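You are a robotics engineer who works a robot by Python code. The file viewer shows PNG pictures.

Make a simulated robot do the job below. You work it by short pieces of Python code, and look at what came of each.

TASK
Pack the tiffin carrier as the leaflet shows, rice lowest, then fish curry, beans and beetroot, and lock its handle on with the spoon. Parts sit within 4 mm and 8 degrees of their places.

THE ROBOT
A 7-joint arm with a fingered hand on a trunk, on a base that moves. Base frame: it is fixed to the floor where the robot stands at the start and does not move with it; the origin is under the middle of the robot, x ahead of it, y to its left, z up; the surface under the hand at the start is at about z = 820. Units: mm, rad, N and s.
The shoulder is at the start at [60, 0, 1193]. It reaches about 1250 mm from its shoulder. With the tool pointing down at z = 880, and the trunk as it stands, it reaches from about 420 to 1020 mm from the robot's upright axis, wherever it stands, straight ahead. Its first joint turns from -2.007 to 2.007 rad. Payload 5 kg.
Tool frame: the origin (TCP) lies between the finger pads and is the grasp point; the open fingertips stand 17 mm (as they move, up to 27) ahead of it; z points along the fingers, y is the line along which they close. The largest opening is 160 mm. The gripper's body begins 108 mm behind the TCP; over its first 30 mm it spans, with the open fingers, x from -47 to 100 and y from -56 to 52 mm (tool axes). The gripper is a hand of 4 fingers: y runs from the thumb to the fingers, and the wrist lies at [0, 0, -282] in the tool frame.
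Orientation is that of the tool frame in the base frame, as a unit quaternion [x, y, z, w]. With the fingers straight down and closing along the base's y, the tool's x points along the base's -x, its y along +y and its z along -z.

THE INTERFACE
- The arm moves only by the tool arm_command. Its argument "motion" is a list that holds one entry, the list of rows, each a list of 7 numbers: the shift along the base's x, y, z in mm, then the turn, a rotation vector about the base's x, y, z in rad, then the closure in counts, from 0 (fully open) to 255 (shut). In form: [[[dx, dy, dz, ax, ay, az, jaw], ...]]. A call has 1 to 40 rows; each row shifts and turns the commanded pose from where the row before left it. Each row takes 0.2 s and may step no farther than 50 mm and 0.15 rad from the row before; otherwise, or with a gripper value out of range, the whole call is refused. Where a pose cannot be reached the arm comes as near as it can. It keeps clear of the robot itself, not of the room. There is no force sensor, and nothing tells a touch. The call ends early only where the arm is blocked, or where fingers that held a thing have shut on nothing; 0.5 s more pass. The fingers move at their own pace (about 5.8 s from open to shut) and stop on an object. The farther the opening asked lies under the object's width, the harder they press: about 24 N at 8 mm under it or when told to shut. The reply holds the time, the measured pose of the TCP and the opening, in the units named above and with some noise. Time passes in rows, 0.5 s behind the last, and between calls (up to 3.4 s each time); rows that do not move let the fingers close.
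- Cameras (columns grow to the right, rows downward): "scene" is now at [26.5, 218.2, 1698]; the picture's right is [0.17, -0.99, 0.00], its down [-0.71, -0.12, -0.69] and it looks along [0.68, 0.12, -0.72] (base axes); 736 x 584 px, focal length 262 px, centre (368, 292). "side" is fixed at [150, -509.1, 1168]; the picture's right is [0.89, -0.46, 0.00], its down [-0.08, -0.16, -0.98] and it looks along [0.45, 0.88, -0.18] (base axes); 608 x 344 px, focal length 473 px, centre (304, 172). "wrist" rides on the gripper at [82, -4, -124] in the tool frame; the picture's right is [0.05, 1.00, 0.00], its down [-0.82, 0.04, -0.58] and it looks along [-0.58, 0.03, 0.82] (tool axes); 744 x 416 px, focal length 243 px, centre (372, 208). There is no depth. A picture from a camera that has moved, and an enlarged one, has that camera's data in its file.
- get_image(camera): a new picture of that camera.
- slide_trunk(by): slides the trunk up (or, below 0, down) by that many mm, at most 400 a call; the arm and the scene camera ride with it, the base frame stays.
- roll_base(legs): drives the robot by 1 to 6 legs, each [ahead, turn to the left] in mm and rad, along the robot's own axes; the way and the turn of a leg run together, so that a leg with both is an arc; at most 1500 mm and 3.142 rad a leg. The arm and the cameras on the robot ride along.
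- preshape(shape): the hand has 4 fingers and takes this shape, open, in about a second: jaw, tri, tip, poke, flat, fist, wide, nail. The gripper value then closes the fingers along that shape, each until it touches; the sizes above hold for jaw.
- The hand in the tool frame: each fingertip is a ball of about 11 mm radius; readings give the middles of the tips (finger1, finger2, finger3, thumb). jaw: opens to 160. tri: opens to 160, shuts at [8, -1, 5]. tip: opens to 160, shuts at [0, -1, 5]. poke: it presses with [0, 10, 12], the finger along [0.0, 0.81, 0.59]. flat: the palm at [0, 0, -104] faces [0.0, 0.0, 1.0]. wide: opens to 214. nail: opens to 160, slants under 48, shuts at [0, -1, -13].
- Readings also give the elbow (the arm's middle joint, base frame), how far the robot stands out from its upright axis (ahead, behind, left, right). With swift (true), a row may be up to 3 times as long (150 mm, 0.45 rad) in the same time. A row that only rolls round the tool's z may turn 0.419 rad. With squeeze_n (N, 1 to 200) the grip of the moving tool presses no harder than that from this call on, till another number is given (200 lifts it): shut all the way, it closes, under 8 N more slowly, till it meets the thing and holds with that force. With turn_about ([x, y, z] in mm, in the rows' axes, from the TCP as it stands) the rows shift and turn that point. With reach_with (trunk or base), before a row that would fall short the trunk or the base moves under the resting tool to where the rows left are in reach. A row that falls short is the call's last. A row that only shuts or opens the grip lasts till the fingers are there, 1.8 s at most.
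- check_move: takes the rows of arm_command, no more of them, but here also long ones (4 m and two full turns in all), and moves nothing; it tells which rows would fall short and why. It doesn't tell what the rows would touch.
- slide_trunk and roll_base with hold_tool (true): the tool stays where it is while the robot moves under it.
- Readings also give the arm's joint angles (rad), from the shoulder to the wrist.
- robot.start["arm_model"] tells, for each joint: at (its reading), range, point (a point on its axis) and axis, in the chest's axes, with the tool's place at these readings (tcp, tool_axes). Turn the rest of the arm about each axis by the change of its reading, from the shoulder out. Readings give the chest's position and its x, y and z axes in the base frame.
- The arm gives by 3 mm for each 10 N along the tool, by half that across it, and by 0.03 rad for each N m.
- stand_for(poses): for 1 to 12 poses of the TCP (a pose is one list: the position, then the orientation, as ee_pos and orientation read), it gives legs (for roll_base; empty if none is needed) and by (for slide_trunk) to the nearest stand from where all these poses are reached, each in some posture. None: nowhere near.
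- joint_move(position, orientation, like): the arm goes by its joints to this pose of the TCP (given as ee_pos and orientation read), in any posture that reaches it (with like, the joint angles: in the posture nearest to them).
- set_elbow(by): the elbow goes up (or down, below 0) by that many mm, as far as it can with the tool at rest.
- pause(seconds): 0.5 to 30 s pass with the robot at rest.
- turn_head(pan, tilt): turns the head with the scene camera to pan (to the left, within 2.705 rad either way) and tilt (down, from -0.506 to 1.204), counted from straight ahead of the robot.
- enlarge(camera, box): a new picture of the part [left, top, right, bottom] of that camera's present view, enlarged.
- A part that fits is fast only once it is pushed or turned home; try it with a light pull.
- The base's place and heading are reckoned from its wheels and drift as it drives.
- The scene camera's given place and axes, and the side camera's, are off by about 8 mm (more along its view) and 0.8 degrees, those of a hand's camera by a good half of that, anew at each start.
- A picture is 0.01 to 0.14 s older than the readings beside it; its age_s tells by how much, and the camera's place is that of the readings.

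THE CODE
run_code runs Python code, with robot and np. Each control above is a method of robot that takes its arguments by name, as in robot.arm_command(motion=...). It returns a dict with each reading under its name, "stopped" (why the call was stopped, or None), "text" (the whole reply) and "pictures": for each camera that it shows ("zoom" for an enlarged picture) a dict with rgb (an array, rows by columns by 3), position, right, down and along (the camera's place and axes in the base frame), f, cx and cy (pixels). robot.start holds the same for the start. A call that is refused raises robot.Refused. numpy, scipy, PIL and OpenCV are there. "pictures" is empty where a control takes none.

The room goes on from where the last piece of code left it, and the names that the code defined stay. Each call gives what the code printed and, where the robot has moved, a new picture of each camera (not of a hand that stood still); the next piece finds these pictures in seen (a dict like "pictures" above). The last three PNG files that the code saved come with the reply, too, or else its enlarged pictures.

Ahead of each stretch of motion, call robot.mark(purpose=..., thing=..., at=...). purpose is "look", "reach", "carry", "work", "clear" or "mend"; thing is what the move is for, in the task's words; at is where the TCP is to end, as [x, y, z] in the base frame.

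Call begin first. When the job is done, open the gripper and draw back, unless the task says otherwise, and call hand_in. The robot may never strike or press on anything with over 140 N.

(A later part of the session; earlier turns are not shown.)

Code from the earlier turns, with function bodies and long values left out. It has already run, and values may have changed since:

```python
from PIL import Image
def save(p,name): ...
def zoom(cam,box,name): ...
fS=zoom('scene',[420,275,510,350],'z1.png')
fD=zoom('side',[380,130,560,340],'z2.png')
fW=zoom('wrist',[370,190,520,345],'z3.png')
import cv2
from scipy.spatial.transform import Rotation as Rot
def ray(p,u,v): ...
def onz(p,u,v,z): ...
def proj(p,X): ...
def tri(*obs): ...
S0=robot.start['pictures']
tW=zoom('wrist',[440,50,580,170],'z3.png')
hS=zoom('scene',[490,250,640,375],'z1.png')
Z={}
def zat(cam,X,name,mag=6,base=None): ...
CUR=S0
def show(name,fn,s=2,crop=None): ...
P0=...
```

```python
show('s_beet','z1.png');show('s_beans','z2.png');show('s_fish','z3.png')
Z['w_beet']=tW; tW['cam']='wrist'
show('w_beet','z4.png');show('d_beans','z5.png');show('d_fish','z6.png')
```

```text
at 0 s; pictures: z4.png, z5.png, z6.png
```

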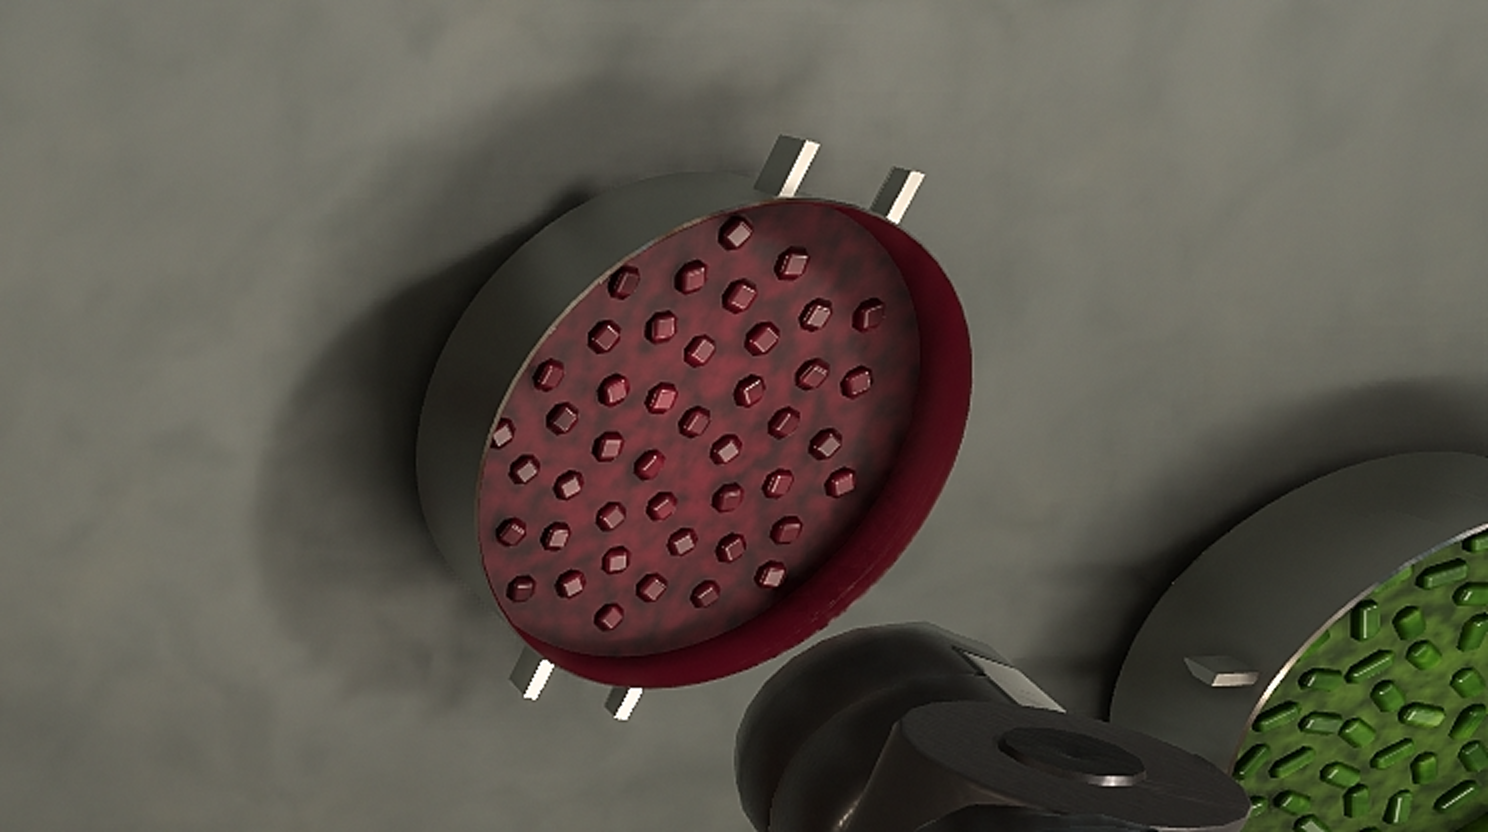

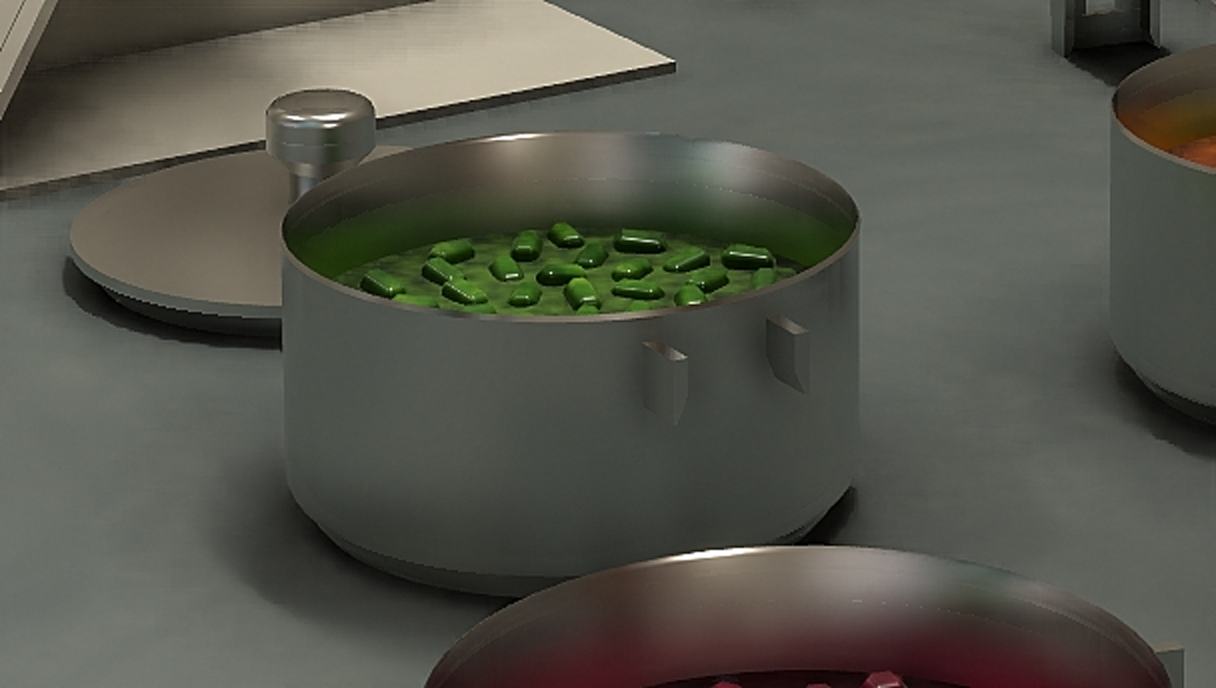

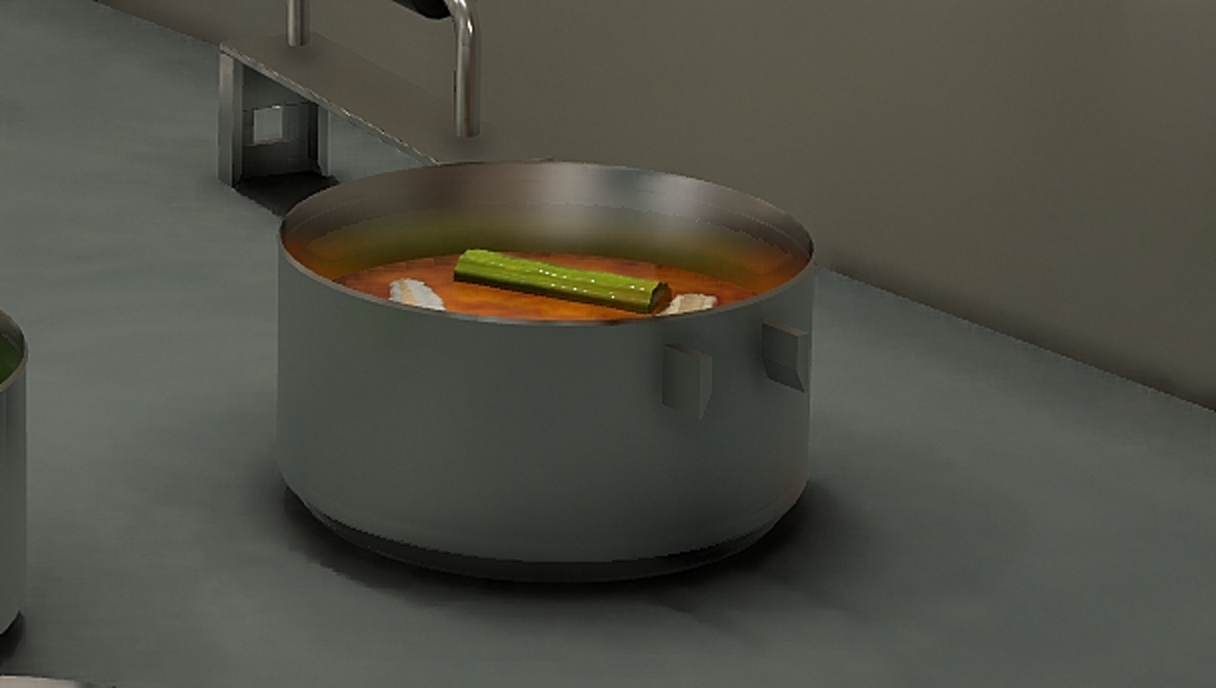

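View /workdir/runs/start0/z4.png

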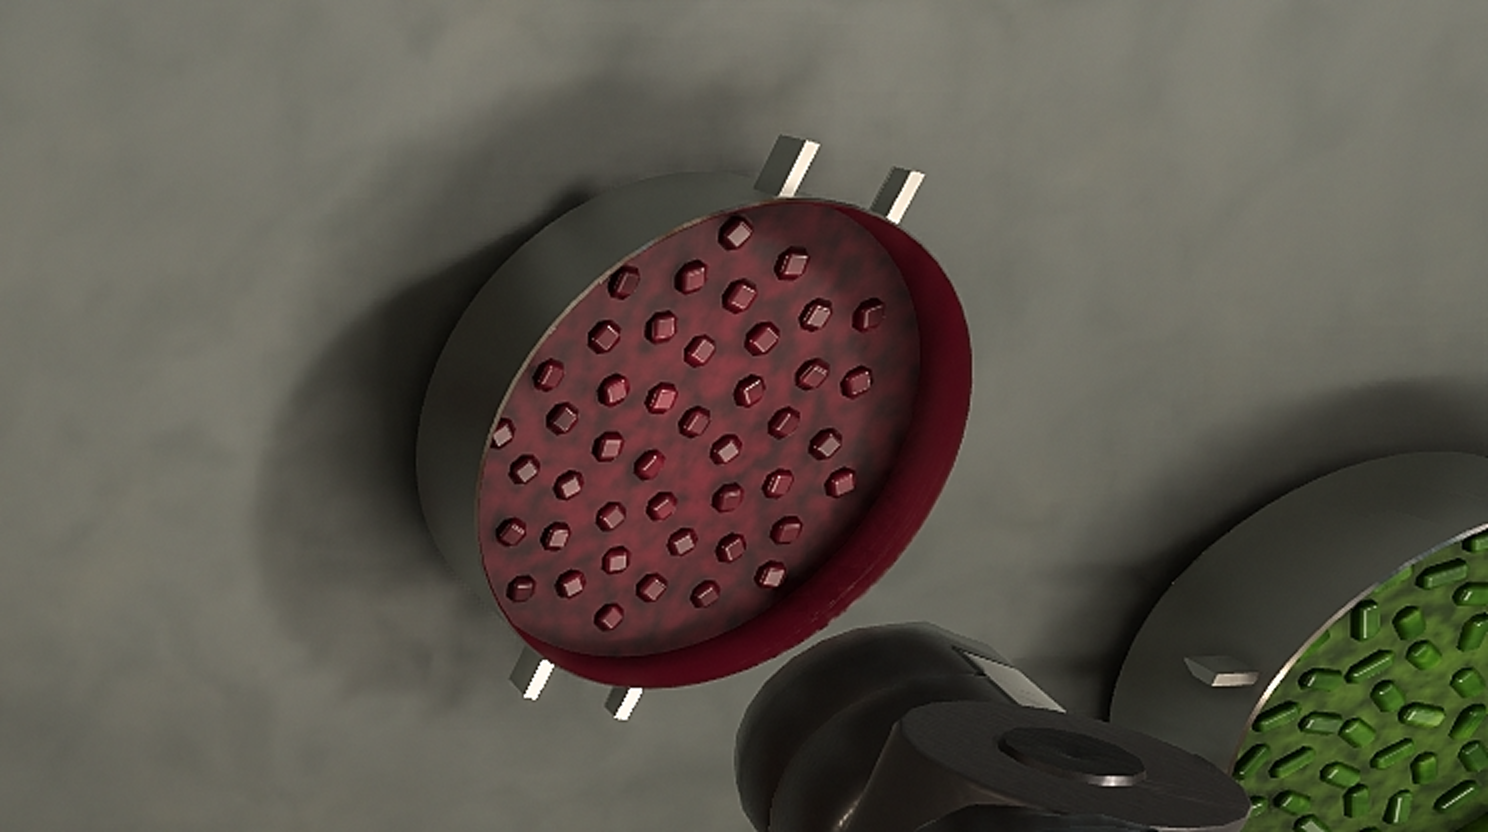

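View /workdir/runs/start0/z1.png

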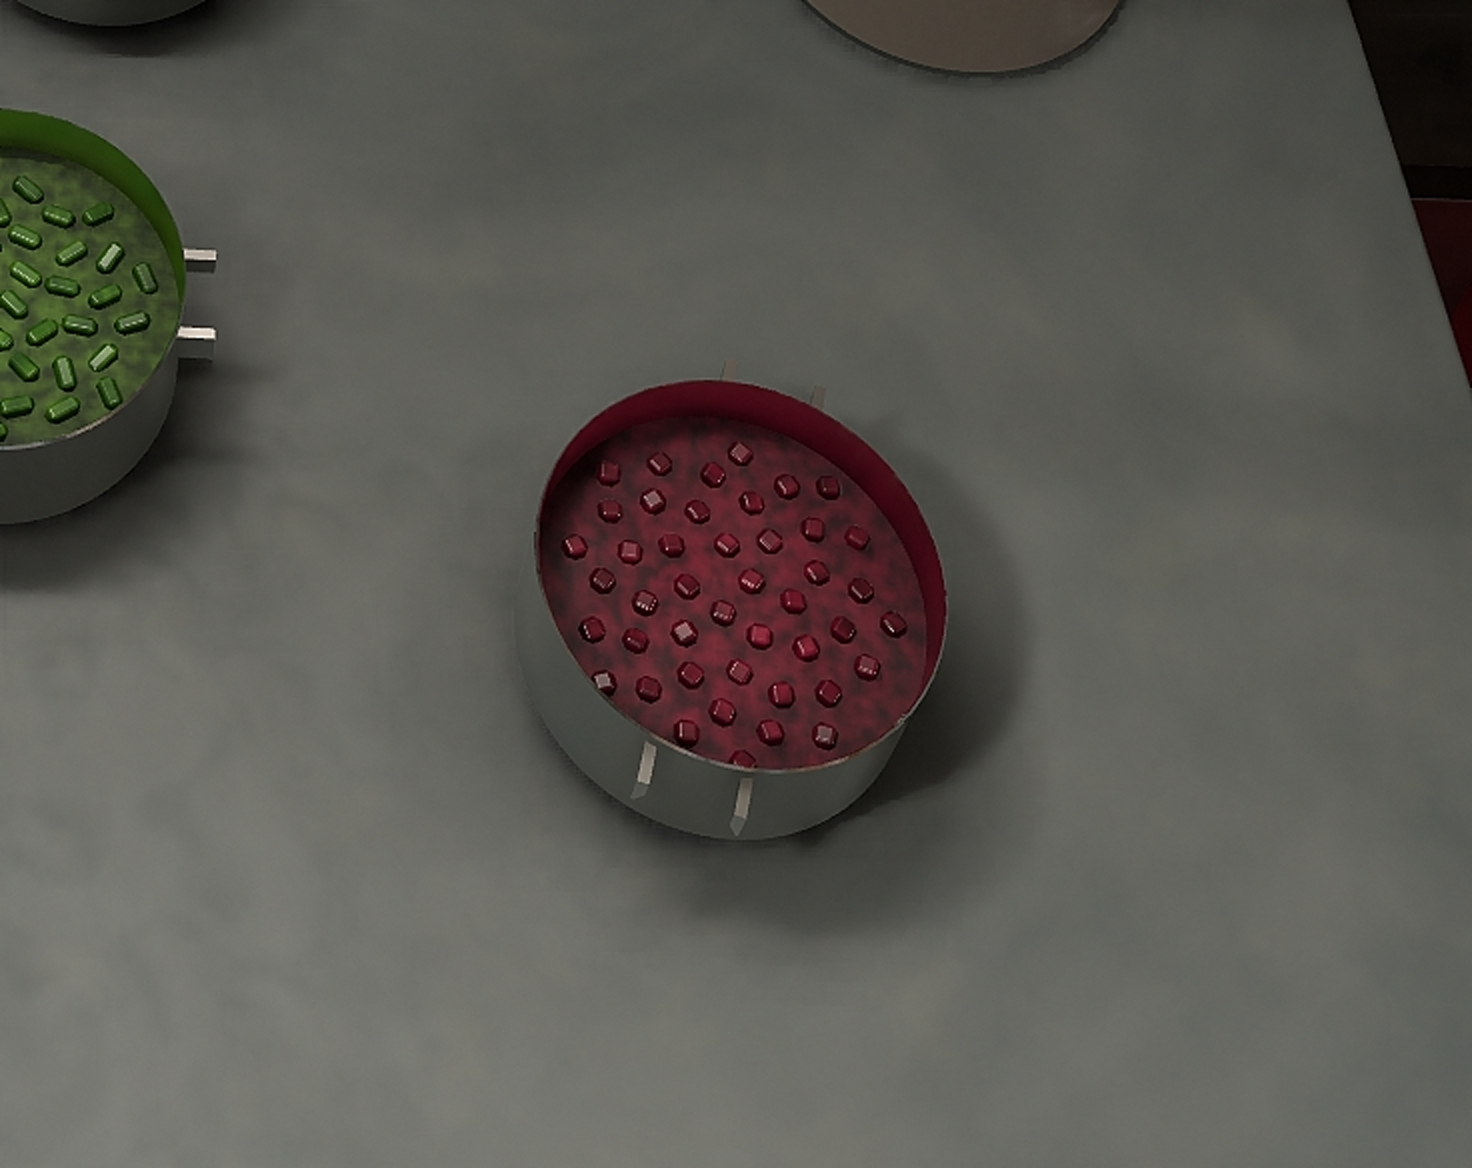

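View /workdir/runs/start0/z2.png

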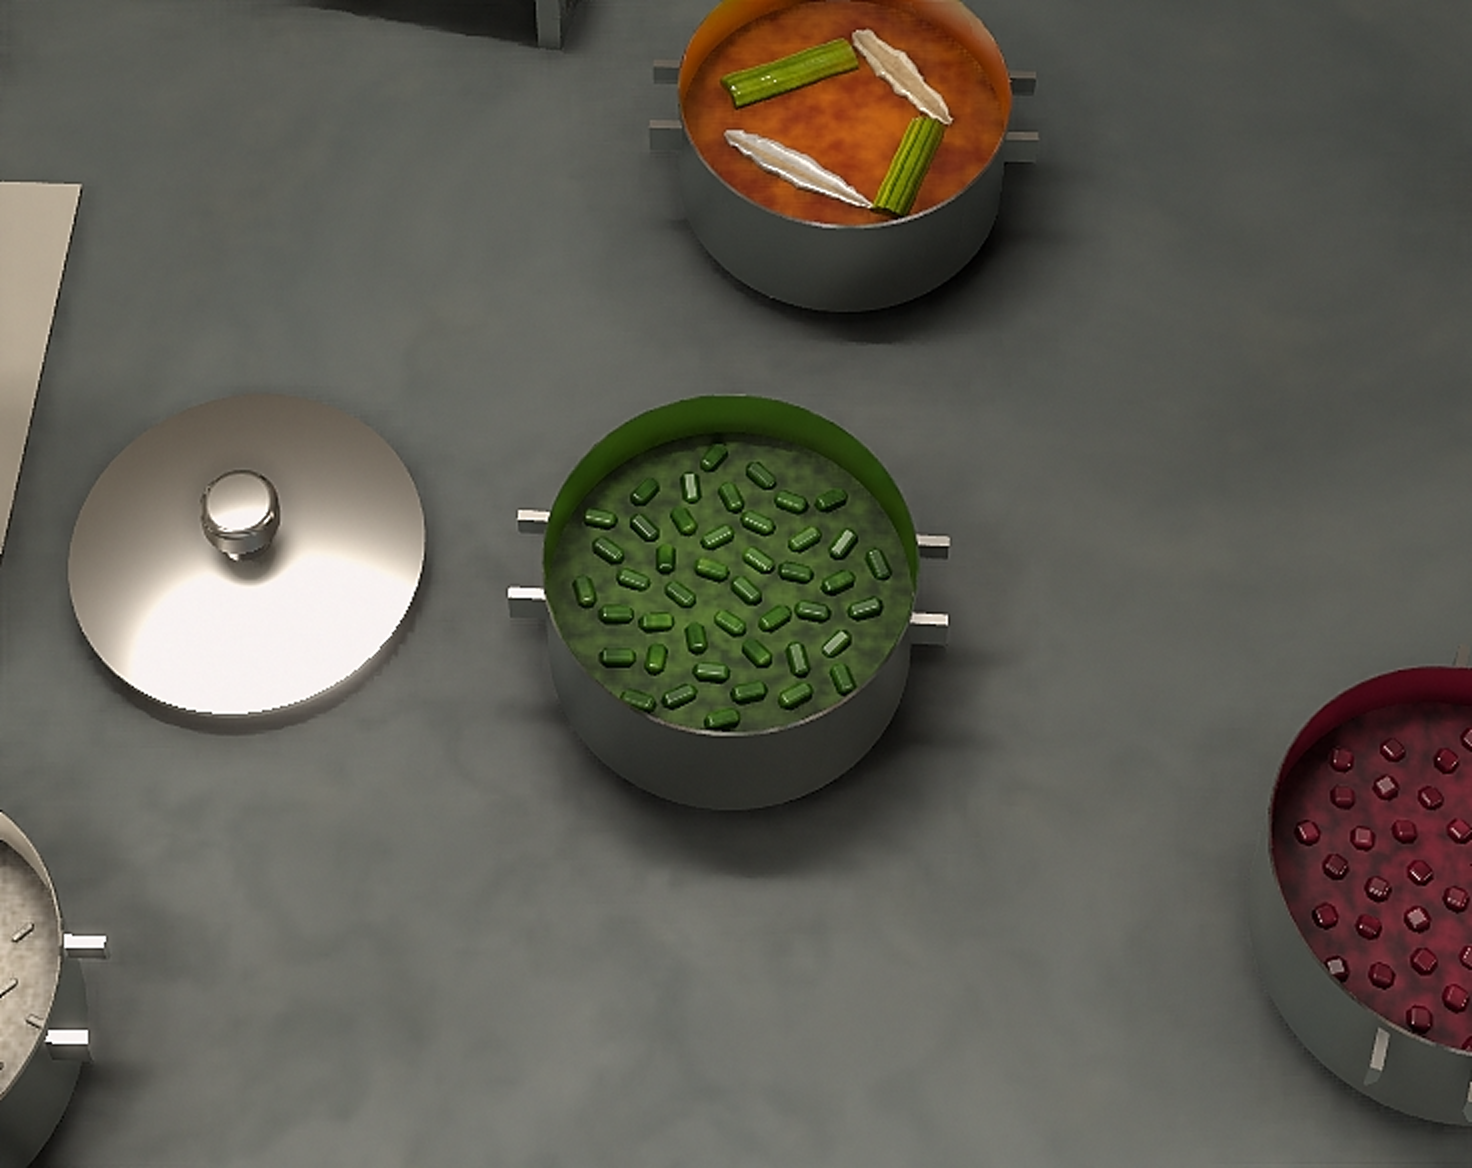

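View /workdir/runs/start0/z3.png

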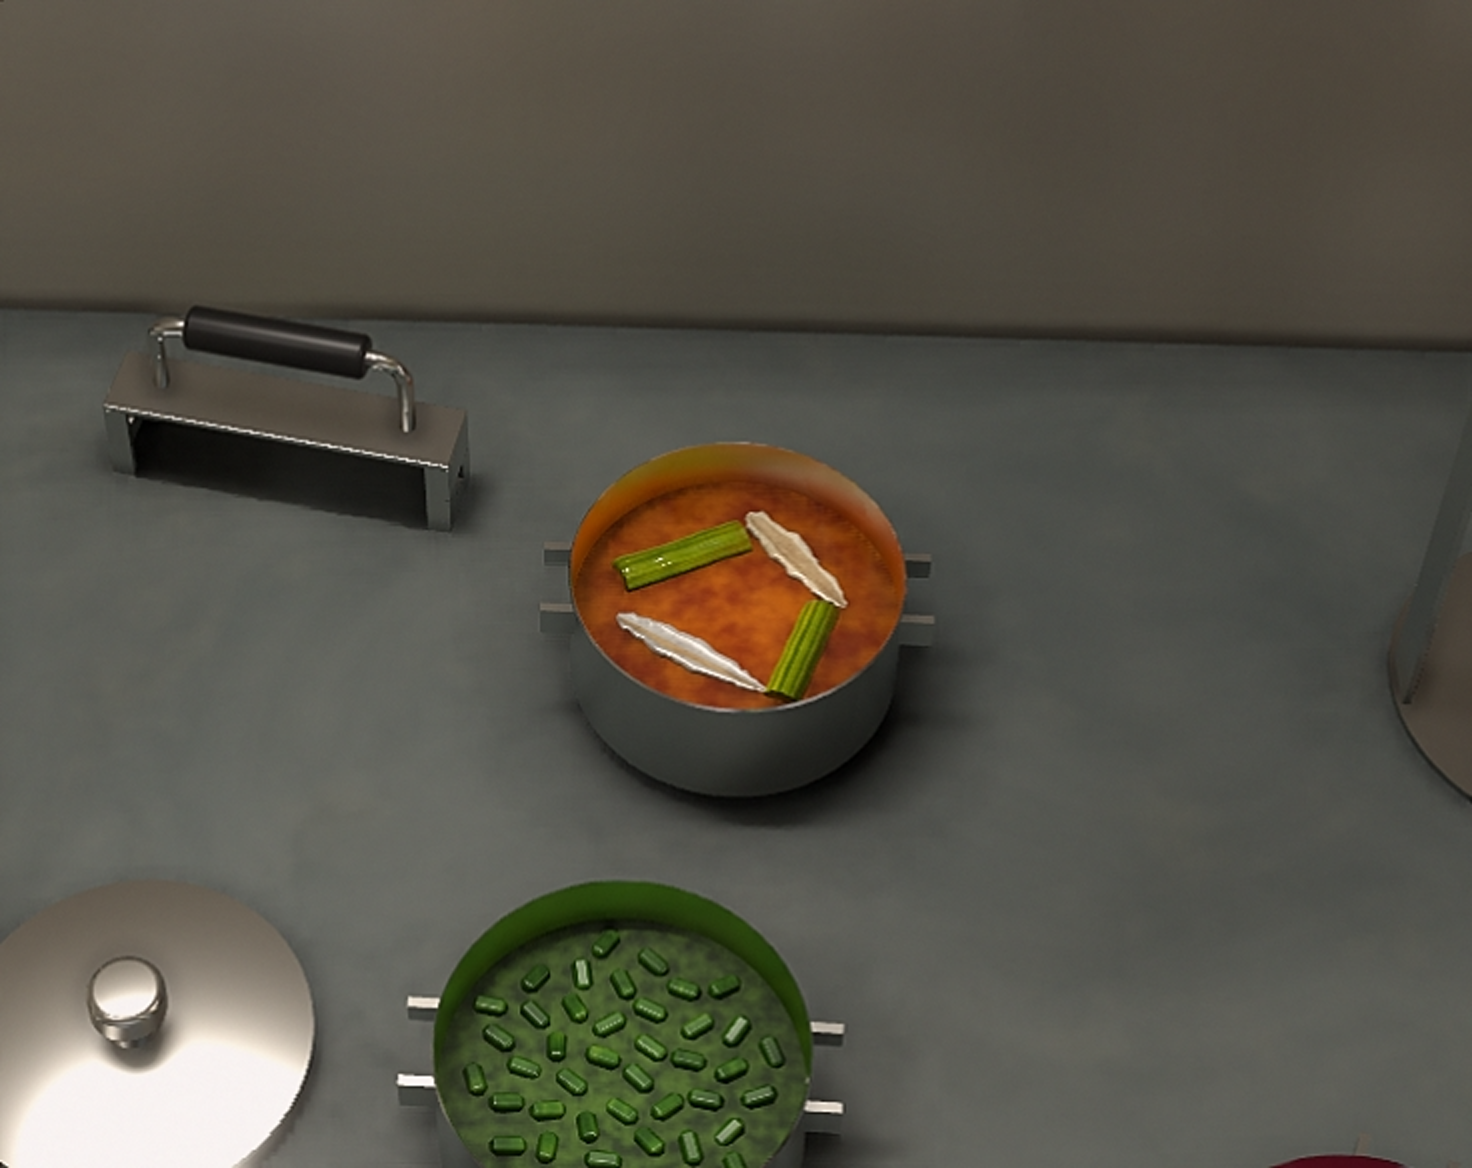

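```python
zat('scene',[692,0,960],'s_frame',mag=7)
zat('side',[685,55,1070],'d_tip',mag=8); zat('side',[690,15,840],'d_base',mag=6)
zat('wrist',[690,0,830],'w_base',mag=6); zat('wrist',[698,-59,1070],'w_tip',mag=6)
for k in ('w_base','w_tip','w_beet','s_frame','s_rice'): print(k,[Z[k][j].tolist() for j in ('position','right','along')])
print(S0['wrist']['position'].tolist(),S0['wrist']['right'].tolist())
show('s_frame','z1.png')
show(np.vstack([Z['d_tip']['rgb'],Z['d_base']['rgb']]),'z2.png')
show(np.vstack([Z['w_base']['rgb'],Z['w_tip']['rgb'][100:330]]),'z3.png')
```

```text
w_base [[337.3, -145.1, 1279.5], [-0.0523, 0.9987, -0.0008], [0.575, 0.0294, -0.8176]]
w_tip [[337.3, -145.1, 1279.5], [-0.0523, 0.9987, -0.0008], [0.575, 0.0294, -0.8176]]
w_beet [[337.3, -145.1, 1279.5], [-0.0523, 0.9987, -0.0008], [0.575, 0.0294, -0.8176]]
s_frame [[26.5, 218.2, 1698.0], [0.1698, -0.9855, 0.0], [0.6838, 0.1178, -0.7201]]
s_rice [[26.5, 218.2, 1698.0], [0.1698, -0.9855, 0.0], [0.6838, 0.1178, -0.7201]]
[337.3, -145.1, 1279.5] [-0.0523, 0.9987, -0.0008]
at 0 s; pictures: z1.png, z2.png, z3.png
```

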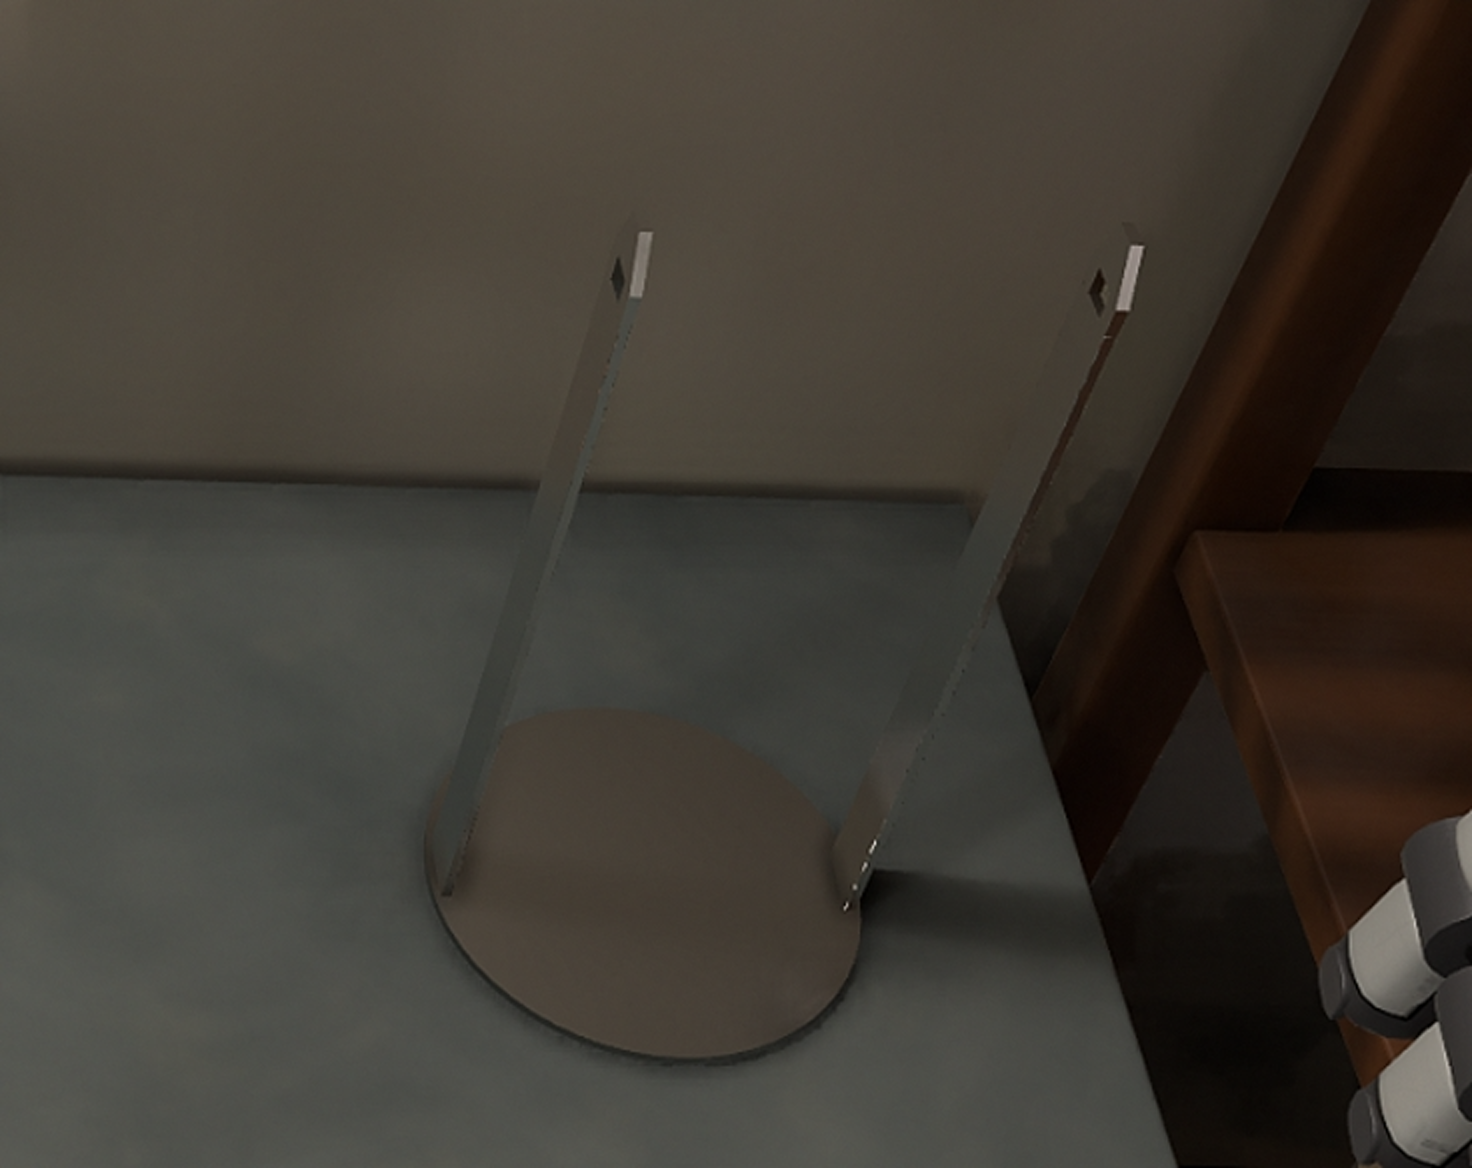

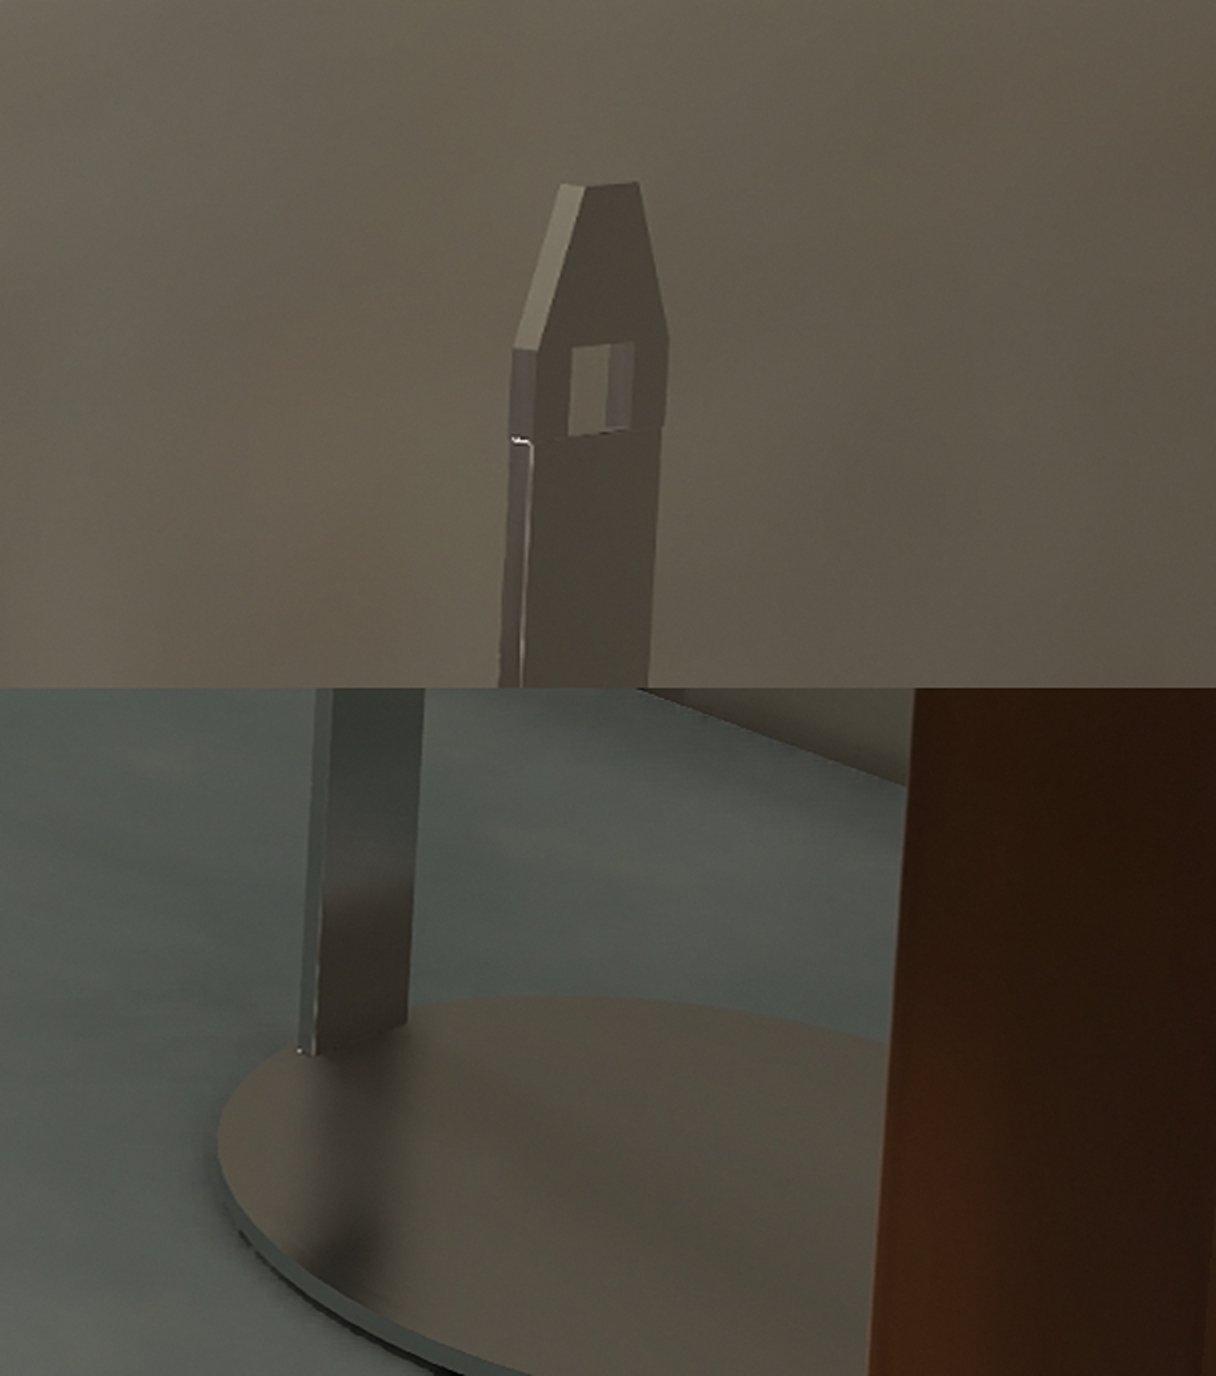

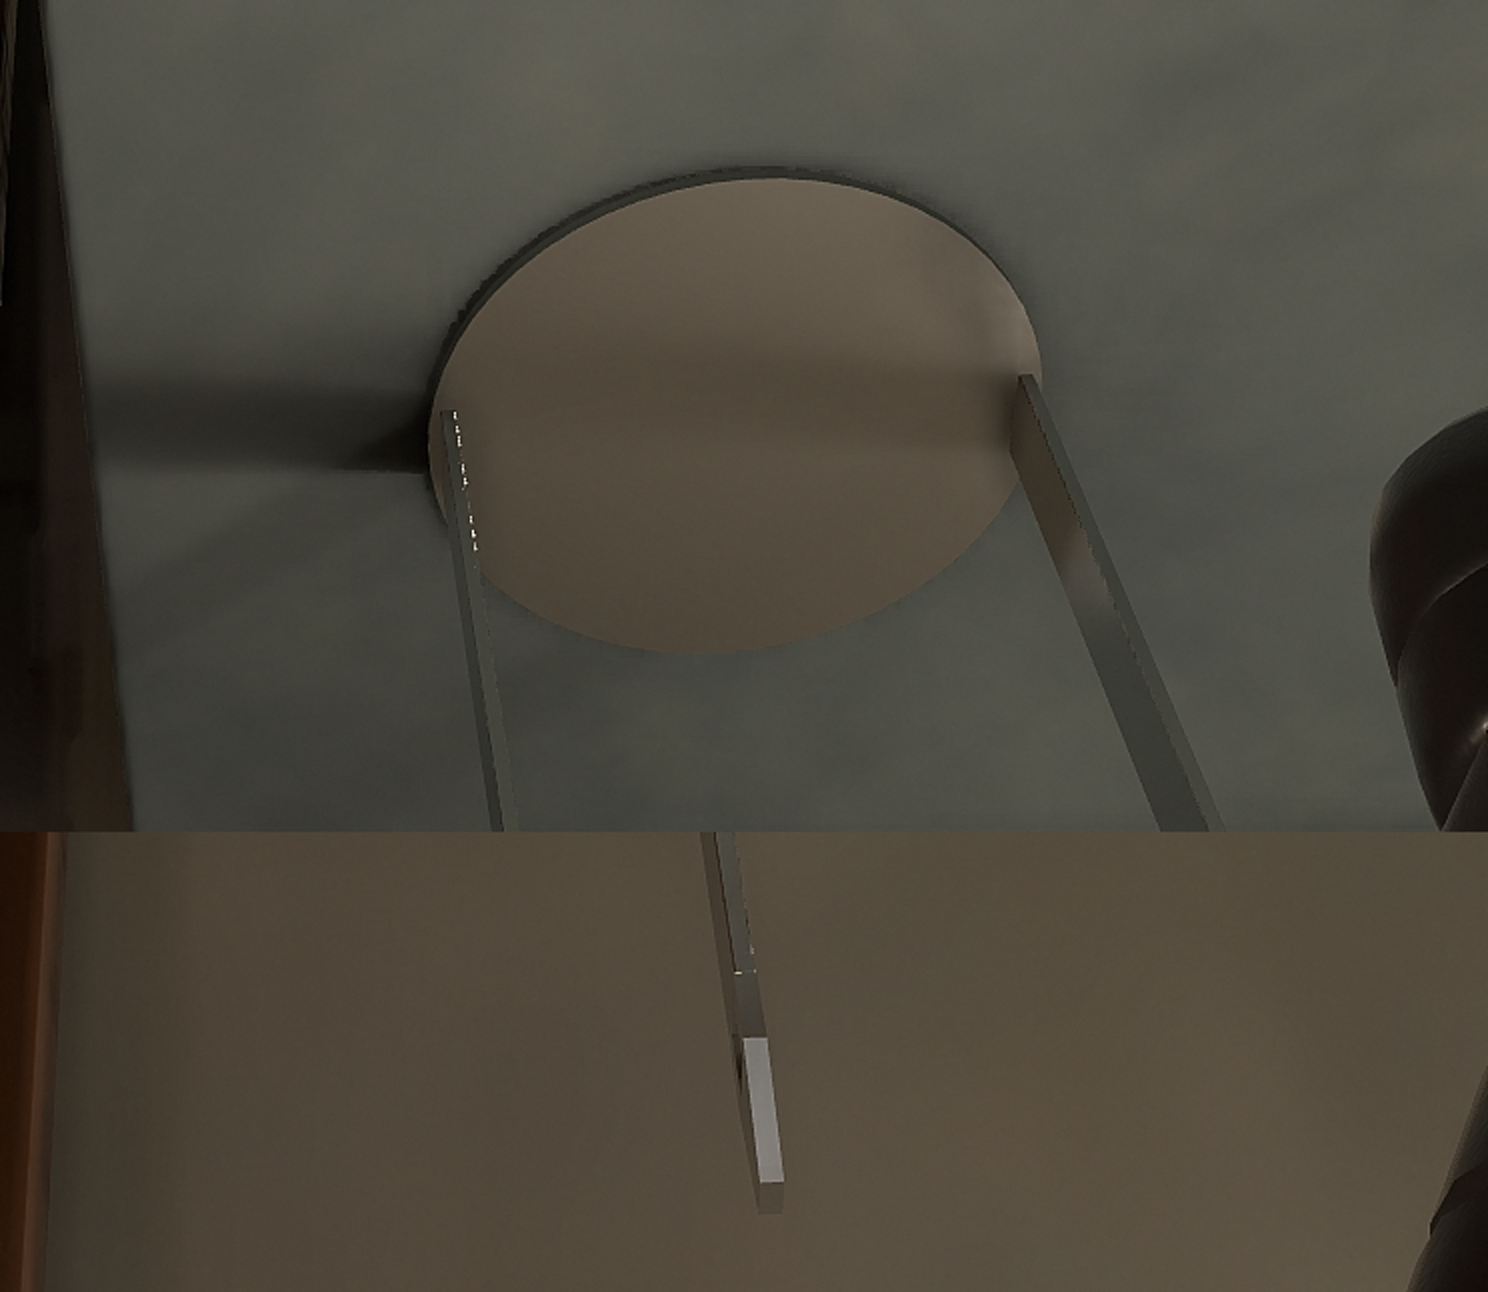

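```python
P={}; PR={}; OBS=[]
def par(n,v,s=None):
    P[n]=np.atleast_1d(np.array(v,float))
    if s is not None: PR[n]=(P[n].copy(),np.atleast_1d(np.array(s,float)))
par('c_scene',[0]*6,[6,6,10,.7,.7,.7]);par('c_side',[0]*6,[6,6,10,.7,.7,.7]);par('c_wrist',[0]*6,[3,3,5,.4,.4,.4])
par('zt',820,3)
par('tin',[53,57,62,14,5,48,7],[9]*7)  # R,H,L,w,dz,Rfoot,hfoot
par('fr',[55,58,10,4,5,3,250,268,240,62],[9]*10) # ri,ro,hw,tw,hh,zb,zs,ztop,zh,Rd
par('frame',[690,-2,7])
for n,y in dict(rice=7,fish=7,beans=5,beet=80).items(): par(n,[*P0[n][:2],y])
def Rz(d):
    a=np.radians(d);c,s=np.cos(a),np.sin(a);return np.array([[c,-s,0],[s,c,0],[0,0,1]])
def Rv(d): return cv2.Rodrigues(np.radians(np.array(d,float)))[0]
def posekey(q): return 'n_'+q['cam']+'_'+'_'.join('%.1f'%x for x in q['position'])
def camera(name,P=P):
    q=Z[name]; R=np.array([q['right'],q['down'],q['along']]).T; c=P['c_'+q['cam']]
    o=q['position']+R@c[:3]; R=R@Rv(c[3:])
    k=posekey(q)
    if k in P: o=o+P[k][:3]; R=Rv(P[k][3:])@R
    return dict(position=o,right=R[:,0],down=R[:,1],along=R[:,2],R=R,f=q['f'],cx=q['cx'],cy=q['cy'])
def flat(n,dz=0):
    return lambda P:(Rz(P[n][2]),np.array([P[n][0],P[n][1],P['zt'][0]+dz]))
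def free(n): # x,y,z,tilt x,tilt y,yaw
    return lambda P:(Rv([P[n][3],P[n][4],0])@Rz(P[n][5]),P[n][:3])
def regpose(img):
    q=Z[img];k=posekey(q)
    if k not in P and q['cam']!='side': par(k,[0]*6,[.5,.5,.5,.08,.08,.08])
def pt(img,T,loc,U,V,s=1.5,sc=2):
    regpose(img); OBS.append(dict(t='p',img=img,T=T,loc=loc,uv=np.array([U,V])/sc,s=s/2))
def circ(img,T,loc,pts,s=1.5,sc=2,tag=None):
    regpose(img); OBS.append(dict(t='c',img=img,T=T,loc=loc,uv=np.array(pts,float)/sc,s=s/2,tag=tag))
def line(img,T,loc,pts,s=1.5,sc=2,tag=None):
    regpose(img); OBS.append(dict(t='l',img=img,T=T,loc=loc,uv=np.array(pts,float)/sc,s=s/2,tag=tag))
def ores(o,P,c):
    R,t=o['T'](P)
    if o['t']=='p': return proj(c,R@np.array(o['loc'](P))+t)-o['uv']
    if o['t']=='l':
        a,b=[proj(c,R@np.array(x)+t) for x in o['loc'](P)]; d=(b-a)/np.linalg.norm(b-a)
        return (o['uv']-a)@np.array([-d[1],d[0]])
    r,z=o['loc'](P)
    K=np.array([[c['f'],0,c['cx']],[0,c['f'],c['cy']],[0,0,1]])
    H=K@c['R'].T@np.column_stack([R[:,0],R[:,1],t+R[:,2]*z-c['position']]); Hi=np.linalg.inv(H)
    def g(uv):
        w=np.column_stack([uv,np.ones(len(uv))])@Hi.T; return np.hypot(w[:,0],w[:,1])/abs(w[:,2])-r
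    uv=o['uv'];g0=g(uv); return g0/np.hypot((g(uv+[.1,0])-g0)*10,(g(uv+[0,.1])-g0)*10)
class Rec(dict):
    def __init__(s,*a): super().__init__(*a); s.used=set()
    def __getitem__(s,k): s.used.add(k); return super().__getitem__(k)
SD={}
def solve(keys=None,iters=12,verbose=True,fixed=()):
    dep=[]
    for o in OBS:
        r=Rec(P); ores(o,r,camera(o['img'],r)); dep.append(r.used)
    allk=set().union(*dep)
    keys=[k for k in (keys or P) if k in allk and k not in fixed]
    ob=[(o,d) for o,d in zip(OBS,dep) if d&set(keys)]
    off={};n=0
    for k in keys: off[k]=n;n+=len(P[k])
    for it in range(iters):
        A=np.eye(n)*1e-6;b=np.zeros(n);cc={}
        def cam_(img,k=None,i=None):
            kk=(img,k,i) if k and (k.startswith('c_') or k.startswith('n_')) else (img,None,None)
            if kk not in cc: cc[kk]=camera(img,P)
            return cc[kk]
        for o,d in ob:
            r0=ores(o,P,cam_(o['img']))/o['s'];idx=[];J=[]
            for k in d:
                if k not in off: continue
                for i in range(len(P[k])):
                    P[k][i]+=1e-3; J.append((ores(o,P,cam_(o['img'],k,i))/o['s']-r0)/1e-3); P[k][i]-=1e-3; idx.append(off[k]+i)
            J=np.array(J).T; w=1/np.sqrt(1+(r0/2)**2) if it>2 else np.ones(len(r0))
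            A[np.ix_(idx,idx)]+=J.T@(J*w[:,None]); b[idx]-=J.T@(r0*w)
        for k in keys:
            if k in PR:
                m,s=PR[k];ii=np.arange(off[k],off[k]+len(m));A[ii,ii]+=1/s**2;b[ii]-=(P[k]-m)/s**2
        dx=np.linalg.solve(A,b)
        for k in keys: P[k]+=dx[off[k]:off[k]+len(P[k])]
        if it>3 and abs(dx).max()<5e-3: break
    sd=np.sqrt(np.diag(np.linalg.inv(A)))
    for k in keys: SD[k]=sd[off[k]:off[k]+len(P[k])]
    if verbose:
        rr={}
        for o,d in ob: rr.setdefault(o['img'],[]).extend(ores(o,P,camera(o['img'])))
        print({k:(round(float(np.sqrt(np.mean(np.square(v)))),2),round(float(np.abs(v).max()),1)) for k,v in list(rr.items())[-(verbose if verbose>1 else 99):]})
def rep(*ks):
    for k in ks: print(k,P[k],'+-',SD.get(k))
lug=lambda sx,sy:(lambda P:[sx*P['tin'][3],sy*P['tin'][2],P['tin'][1]-P['tin'][4]])
rim=lambda P:(P['tin'][0],P['tin'][1])
def tinobs(img,T,lugs,rimp,**k):
    for (sx,sy),uv in lugs.items(): pt(img,T,lug(sx,sy),*uv,**k)
    if rimp: circ(img,T,rim,rimp,**k)
tinobs('s_rice',flat('rice'),{(1,1):(502,506),(-1,1):(476,598),(1,-1):(976,523),(-1,-1):(959,620)},[(760,357),(511,600),(690,772),(932,530)])
tinobs('d_rice',flat('rice'),{(-1,-1):(614,348),(1,-1):(737,325)},[(301,266),(838,218),(640,165),(500,318)])
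tinobs('s_beans',flat('beans'),{(1,1):(517,515),(-1,1):(508,594),(1,-1):(949,541),(-1,-1):(948,620)},[(730,393),(543,560),(730,737),(918,565)])
tinobs('d_beans',flat('beans'),{(-1,-1):(681,359),(1,-1):(803,333)},[(281,232),(861,218),(590,131),(560,322)])
tinobs('s_fish',flat('fish'),{(1,1):(545,547),(-1,1):(541,607),(1,-1):(931,559),(-1,-1):(934,620)},[(735,441),(569,575),(740,712),(907,580)])
tinobs('d_fish',flat('fish'),{(-1,-1):(705,355),(1,-1):(803,334)},[(278,237),(815,251),(545,160),(560,327)])
tinobs('s_beet',flat('beet'),{(1,-1):(731,360),(-1,-1):(820,387),(1,1):(643,783),(-1,1):(740,817)},[(715,379),(535,550),(775,773),(947,605)])
tinobs('d_beet',flat('beet'),{(1,-1):(900,181),(-1,-1):(952,242),(1,1):(148,275),(-1,1):(177,343)},[(213,245),(897,230),(560,90),(550,387)])
tinobs('w_beet',flat('beet'),{(1,-1):(622,718),(-1,-1):(530,697),(1,1):(918,173),(-1,1):(813,143)},[(800,198),(972,360),(650,688),(477,520)])
wb=lambda P:(P['tin'][0],P['tin'][6]); ft=lambda P:(P['tin'][5],0)
circ('d_fish',flat('fish'),wb,[(560,562)]);circ('d_fish',flat('fish'),ft,[(560,581),(330,528),(770,535)],s=4)
circ('d_rice',flat('rice'),wb,[(520,544)]);circ('d_rice',flat('rice'),ft,[(520,564)],s=3)
def up(side,sx,face,lev):  # side +1 left; face 0 inner,1 outer,.5 mid
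    def f(P):
        ri,ro,hw,tw,hh,zb,zs,ztop,zh,Rd=P['fr']
        w,z=dict(top=(tw,ztop),sh=(hw,zs),base=(hw,zb),ht=(hh,zs),hb=(hh,zh),neck=(hw,zh))[lev]
        return [sx*w,side*(ri+(ro-ri)*face),z]
    return f
disc=lambda P:(P['fr'][9],P['fr'][5])
F=flat('frame')
for a,uv in {(1,-1,1,'top'):(639,232),(1,-1,0,'top'):(653,233),(1,-1,1,'sh'):(630,296),(1,-1,0,'sh'):(643,297),(-1,-1,0,'top'):(1130,245),(-1,-1,1,'top'):(1144,246),(-1,-1,0,'sh'):(1116,310),(-1,-1,1,'sh'):(1130,311),(1,-1,.5,'base'):(447,895),(-1,-1,.5,'base'):(849,910)}.items(): pt('s_frame',F,up(*a),*uv)
circ('s_frame',F,disc,[(424,850),(690,1057),(860,925),(610,708)])
for a,uv in {(1,-1,1,'top'):(561,183),(1,-1,0,'top'):(585,186),(1,1,0,'top'):(638,182),(1,-1,1,'sh'):(513,347),(1,-1,0,'sh'):(539,350),(1,1,0,'sh'):(669,338),(1,-1,0,'ht'):(572,347),(1,1,0,'ht'):(635,341),(1,-1,0,'hb'):(568,436),(1,1,0,'hb'):(631,429)}.items(): pt('d_tip',F,up(*a),*uv)
for a,uv in {(1,-1,1,'base'):(297,364),(1,-1,0,'base'):(316,367),(1,1,0,'base'):(408,333)}.items(): pt('d_base',F,up(*a),*uv)
circ('d_base',F,disc,[(217,450),(560,308),(888,356),(530,686),(300,581)],s=2.5)
pt('w_base',F,up(1,-1,.5,'base'),1025,376);pt('w_base',F,up(-1,-1,.5,'base'),449,411)
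circ('w_base',F,disc,[(770,178),(1042,370),(700,654),(429,445)])
for a,uv in {(-1,-1,1,'sh'):(744,406),(-1,-1,0,'sh'):(767,406),(-1,-1,1,'top'):(760,550),(-1,-1,0,'top'):(784,550),(-1,1,1,'top'):(760,582),(-1,1,0,'top'):(783,582)}.items(): pt('w_tip',F,up(*a),*uv)
solve(); rep(*P)
```

```text
{'s_rice': (0.68, 1.1), 'd_rice': (0.52, 1.2), 's_beans': (0.52, 0.8), 'd_beans': (0.53, 0.9), 's_fish': (0.42, 0.9), 'd_fish': (0.83, 1.8), 's_beet': (0.32, 0.6), 'd_beet': (0.77, 2.1), 'w_beet': (0.38, 0.8), 's_frame': (0.34, 0.9), 'd_tip': (0.29, 0.6), 'd_base': (0.9, 1.3), 'w_base': (0.3, 0.6), 'w_tip': (0.27, 0.5)}
c_scene [-0.43  0.52  1.95  0.06 -0.26 -0.07] +- [3.66 3.22 5.62 0.1  0.22 0.22]
c_side [ 3.44  1.3   2.35  0.16  0.12 -0.1 ] +- [3.33 2.27 4.3  0.04 0.28 0.05]
c_wrist [ 0.19 -0.33 -2.74  0.01 -0.19  0.03] +- [2.62 2.47 3.14 0.12 0.18 0.24]
zt [819.96] +- [2.65]
tin [55.04 54.45 63.82 12.68  5.16 50.42  5.83] +- [0.37 0.96 0.43 0.11 0.14 1.72 0.98]
fr [ 56.19  59.28   9.8    3.97   4.77   3.27 250.51 266.49 241.58  61.82] +- [0.39 0.41 0.12 0.11 0.12 0.99 1.75 1.84 1.71 0.43]
frame [699.12   0.19   7.53] +- [3.75 3.51 0.31]
rice [323.56 497.41   7.61] +- [4.46 4.75 0.32]
fish [658.65 279.67   7.49] +- [4.1  4.22 0.35]
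beans [483.47 288.79   6.04] +- [3.77 3.88 0.33]
beet [430.3   75.84  79.9 ] +- [3.21 3.   0.3 ]
n_scene_26.5_218.2_1698.0 [ 0.    0.   -0.01  0.   -0.    0.  ] +- [0.5  0.5  0.5  0.08 0.08 0.08]
n_wrist_337.3_-145.1_1279.5 [-0.02  0.    0.02 -0.01  0.   -0.01] +- [0.5  0.5  0.5  0.08 0.08 0.08]
at 0 s; pictures: none, as the robot has not moved
```

```python
RD=robot.start
def toolT(r): return Rot.from_quat(r['orientation']).as_matrix(),np.array(r['ee_pos'],float)
R0,t0=toolT(RD)
zat('scene',R0@[60,0,-130]+t0,'s_cam0',mag=9)
zat('scene',R0@[0,0,-190]+t0,'s_wr0',mag=4.5)
def bright(im,g=0.55): return (255*(im/255.)**g).astype(np.uint8)
def over(name,fn,segs=(),pts=(),s=2,g=0.6,crop=None,ret=False):
    im=cv2.resize(bright(Z[name]['rgb'],g),None,fx=s,fy=s,interpolation=cv2.INTER_CUBIC); c=camera(name)
    for L,col in segs:
        L=np.array(L); 
        if ((L-c['position'])@c['along']).min()<3: continue
        uv=proj(c,L)*s-.5; cv2.polylines(im,[np.round(uv*16).astype(np.int32)],False,col,1,cv2.LINE_AA,4)
    for X,col,*lab in pts:
        uv=proj(c,X)*s-.5; cv2.circle(im,tuple(np.round(uv*16).astype(int).tolist()),40,col,1,cv2.LINE_AA,4)
        if lab: cv2.putText(im,str(lab[0]),tuple((uv+5).astype(int).tolist()),0,.45,col,1,cv2.LINE_AA)
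    if crop: im=im[crop[1]:crop[3],crop[0]:crop[2]]
    if ret: return im
    Image.fromarray(im).save(fn)
W=lambda X:(np.array(X,float)@R0.T+t0)
cc=np.array([82,-4,-124.])
over('s_cam0','z1.png',[(W([cc,cc+[20,0,0]]),(255,0,0)),(W([cc,cc+[0,20,0]]),(0,255,0)),(W([cc,cc+[0,0,20]]),(80,80,255))])
th=np.linspace(0,2*np.pi,73)
ring=lambda r,z:np.column_stack([r*np.cos(th),r*np.sin(th),th*0+z])
over('s_wr0','z2.png',[(W([[0,0,0],[0,0,-282]]),(255,0,0))]+[(W(ring(40,z)),(0,255,0)) for z in (-167,-190,-212,-240)])
show(bright(S0['wrist']['rgb']),'z3.png')
```

```text
at 0 s; pictures: z1.png, z2.png, z3.png
```

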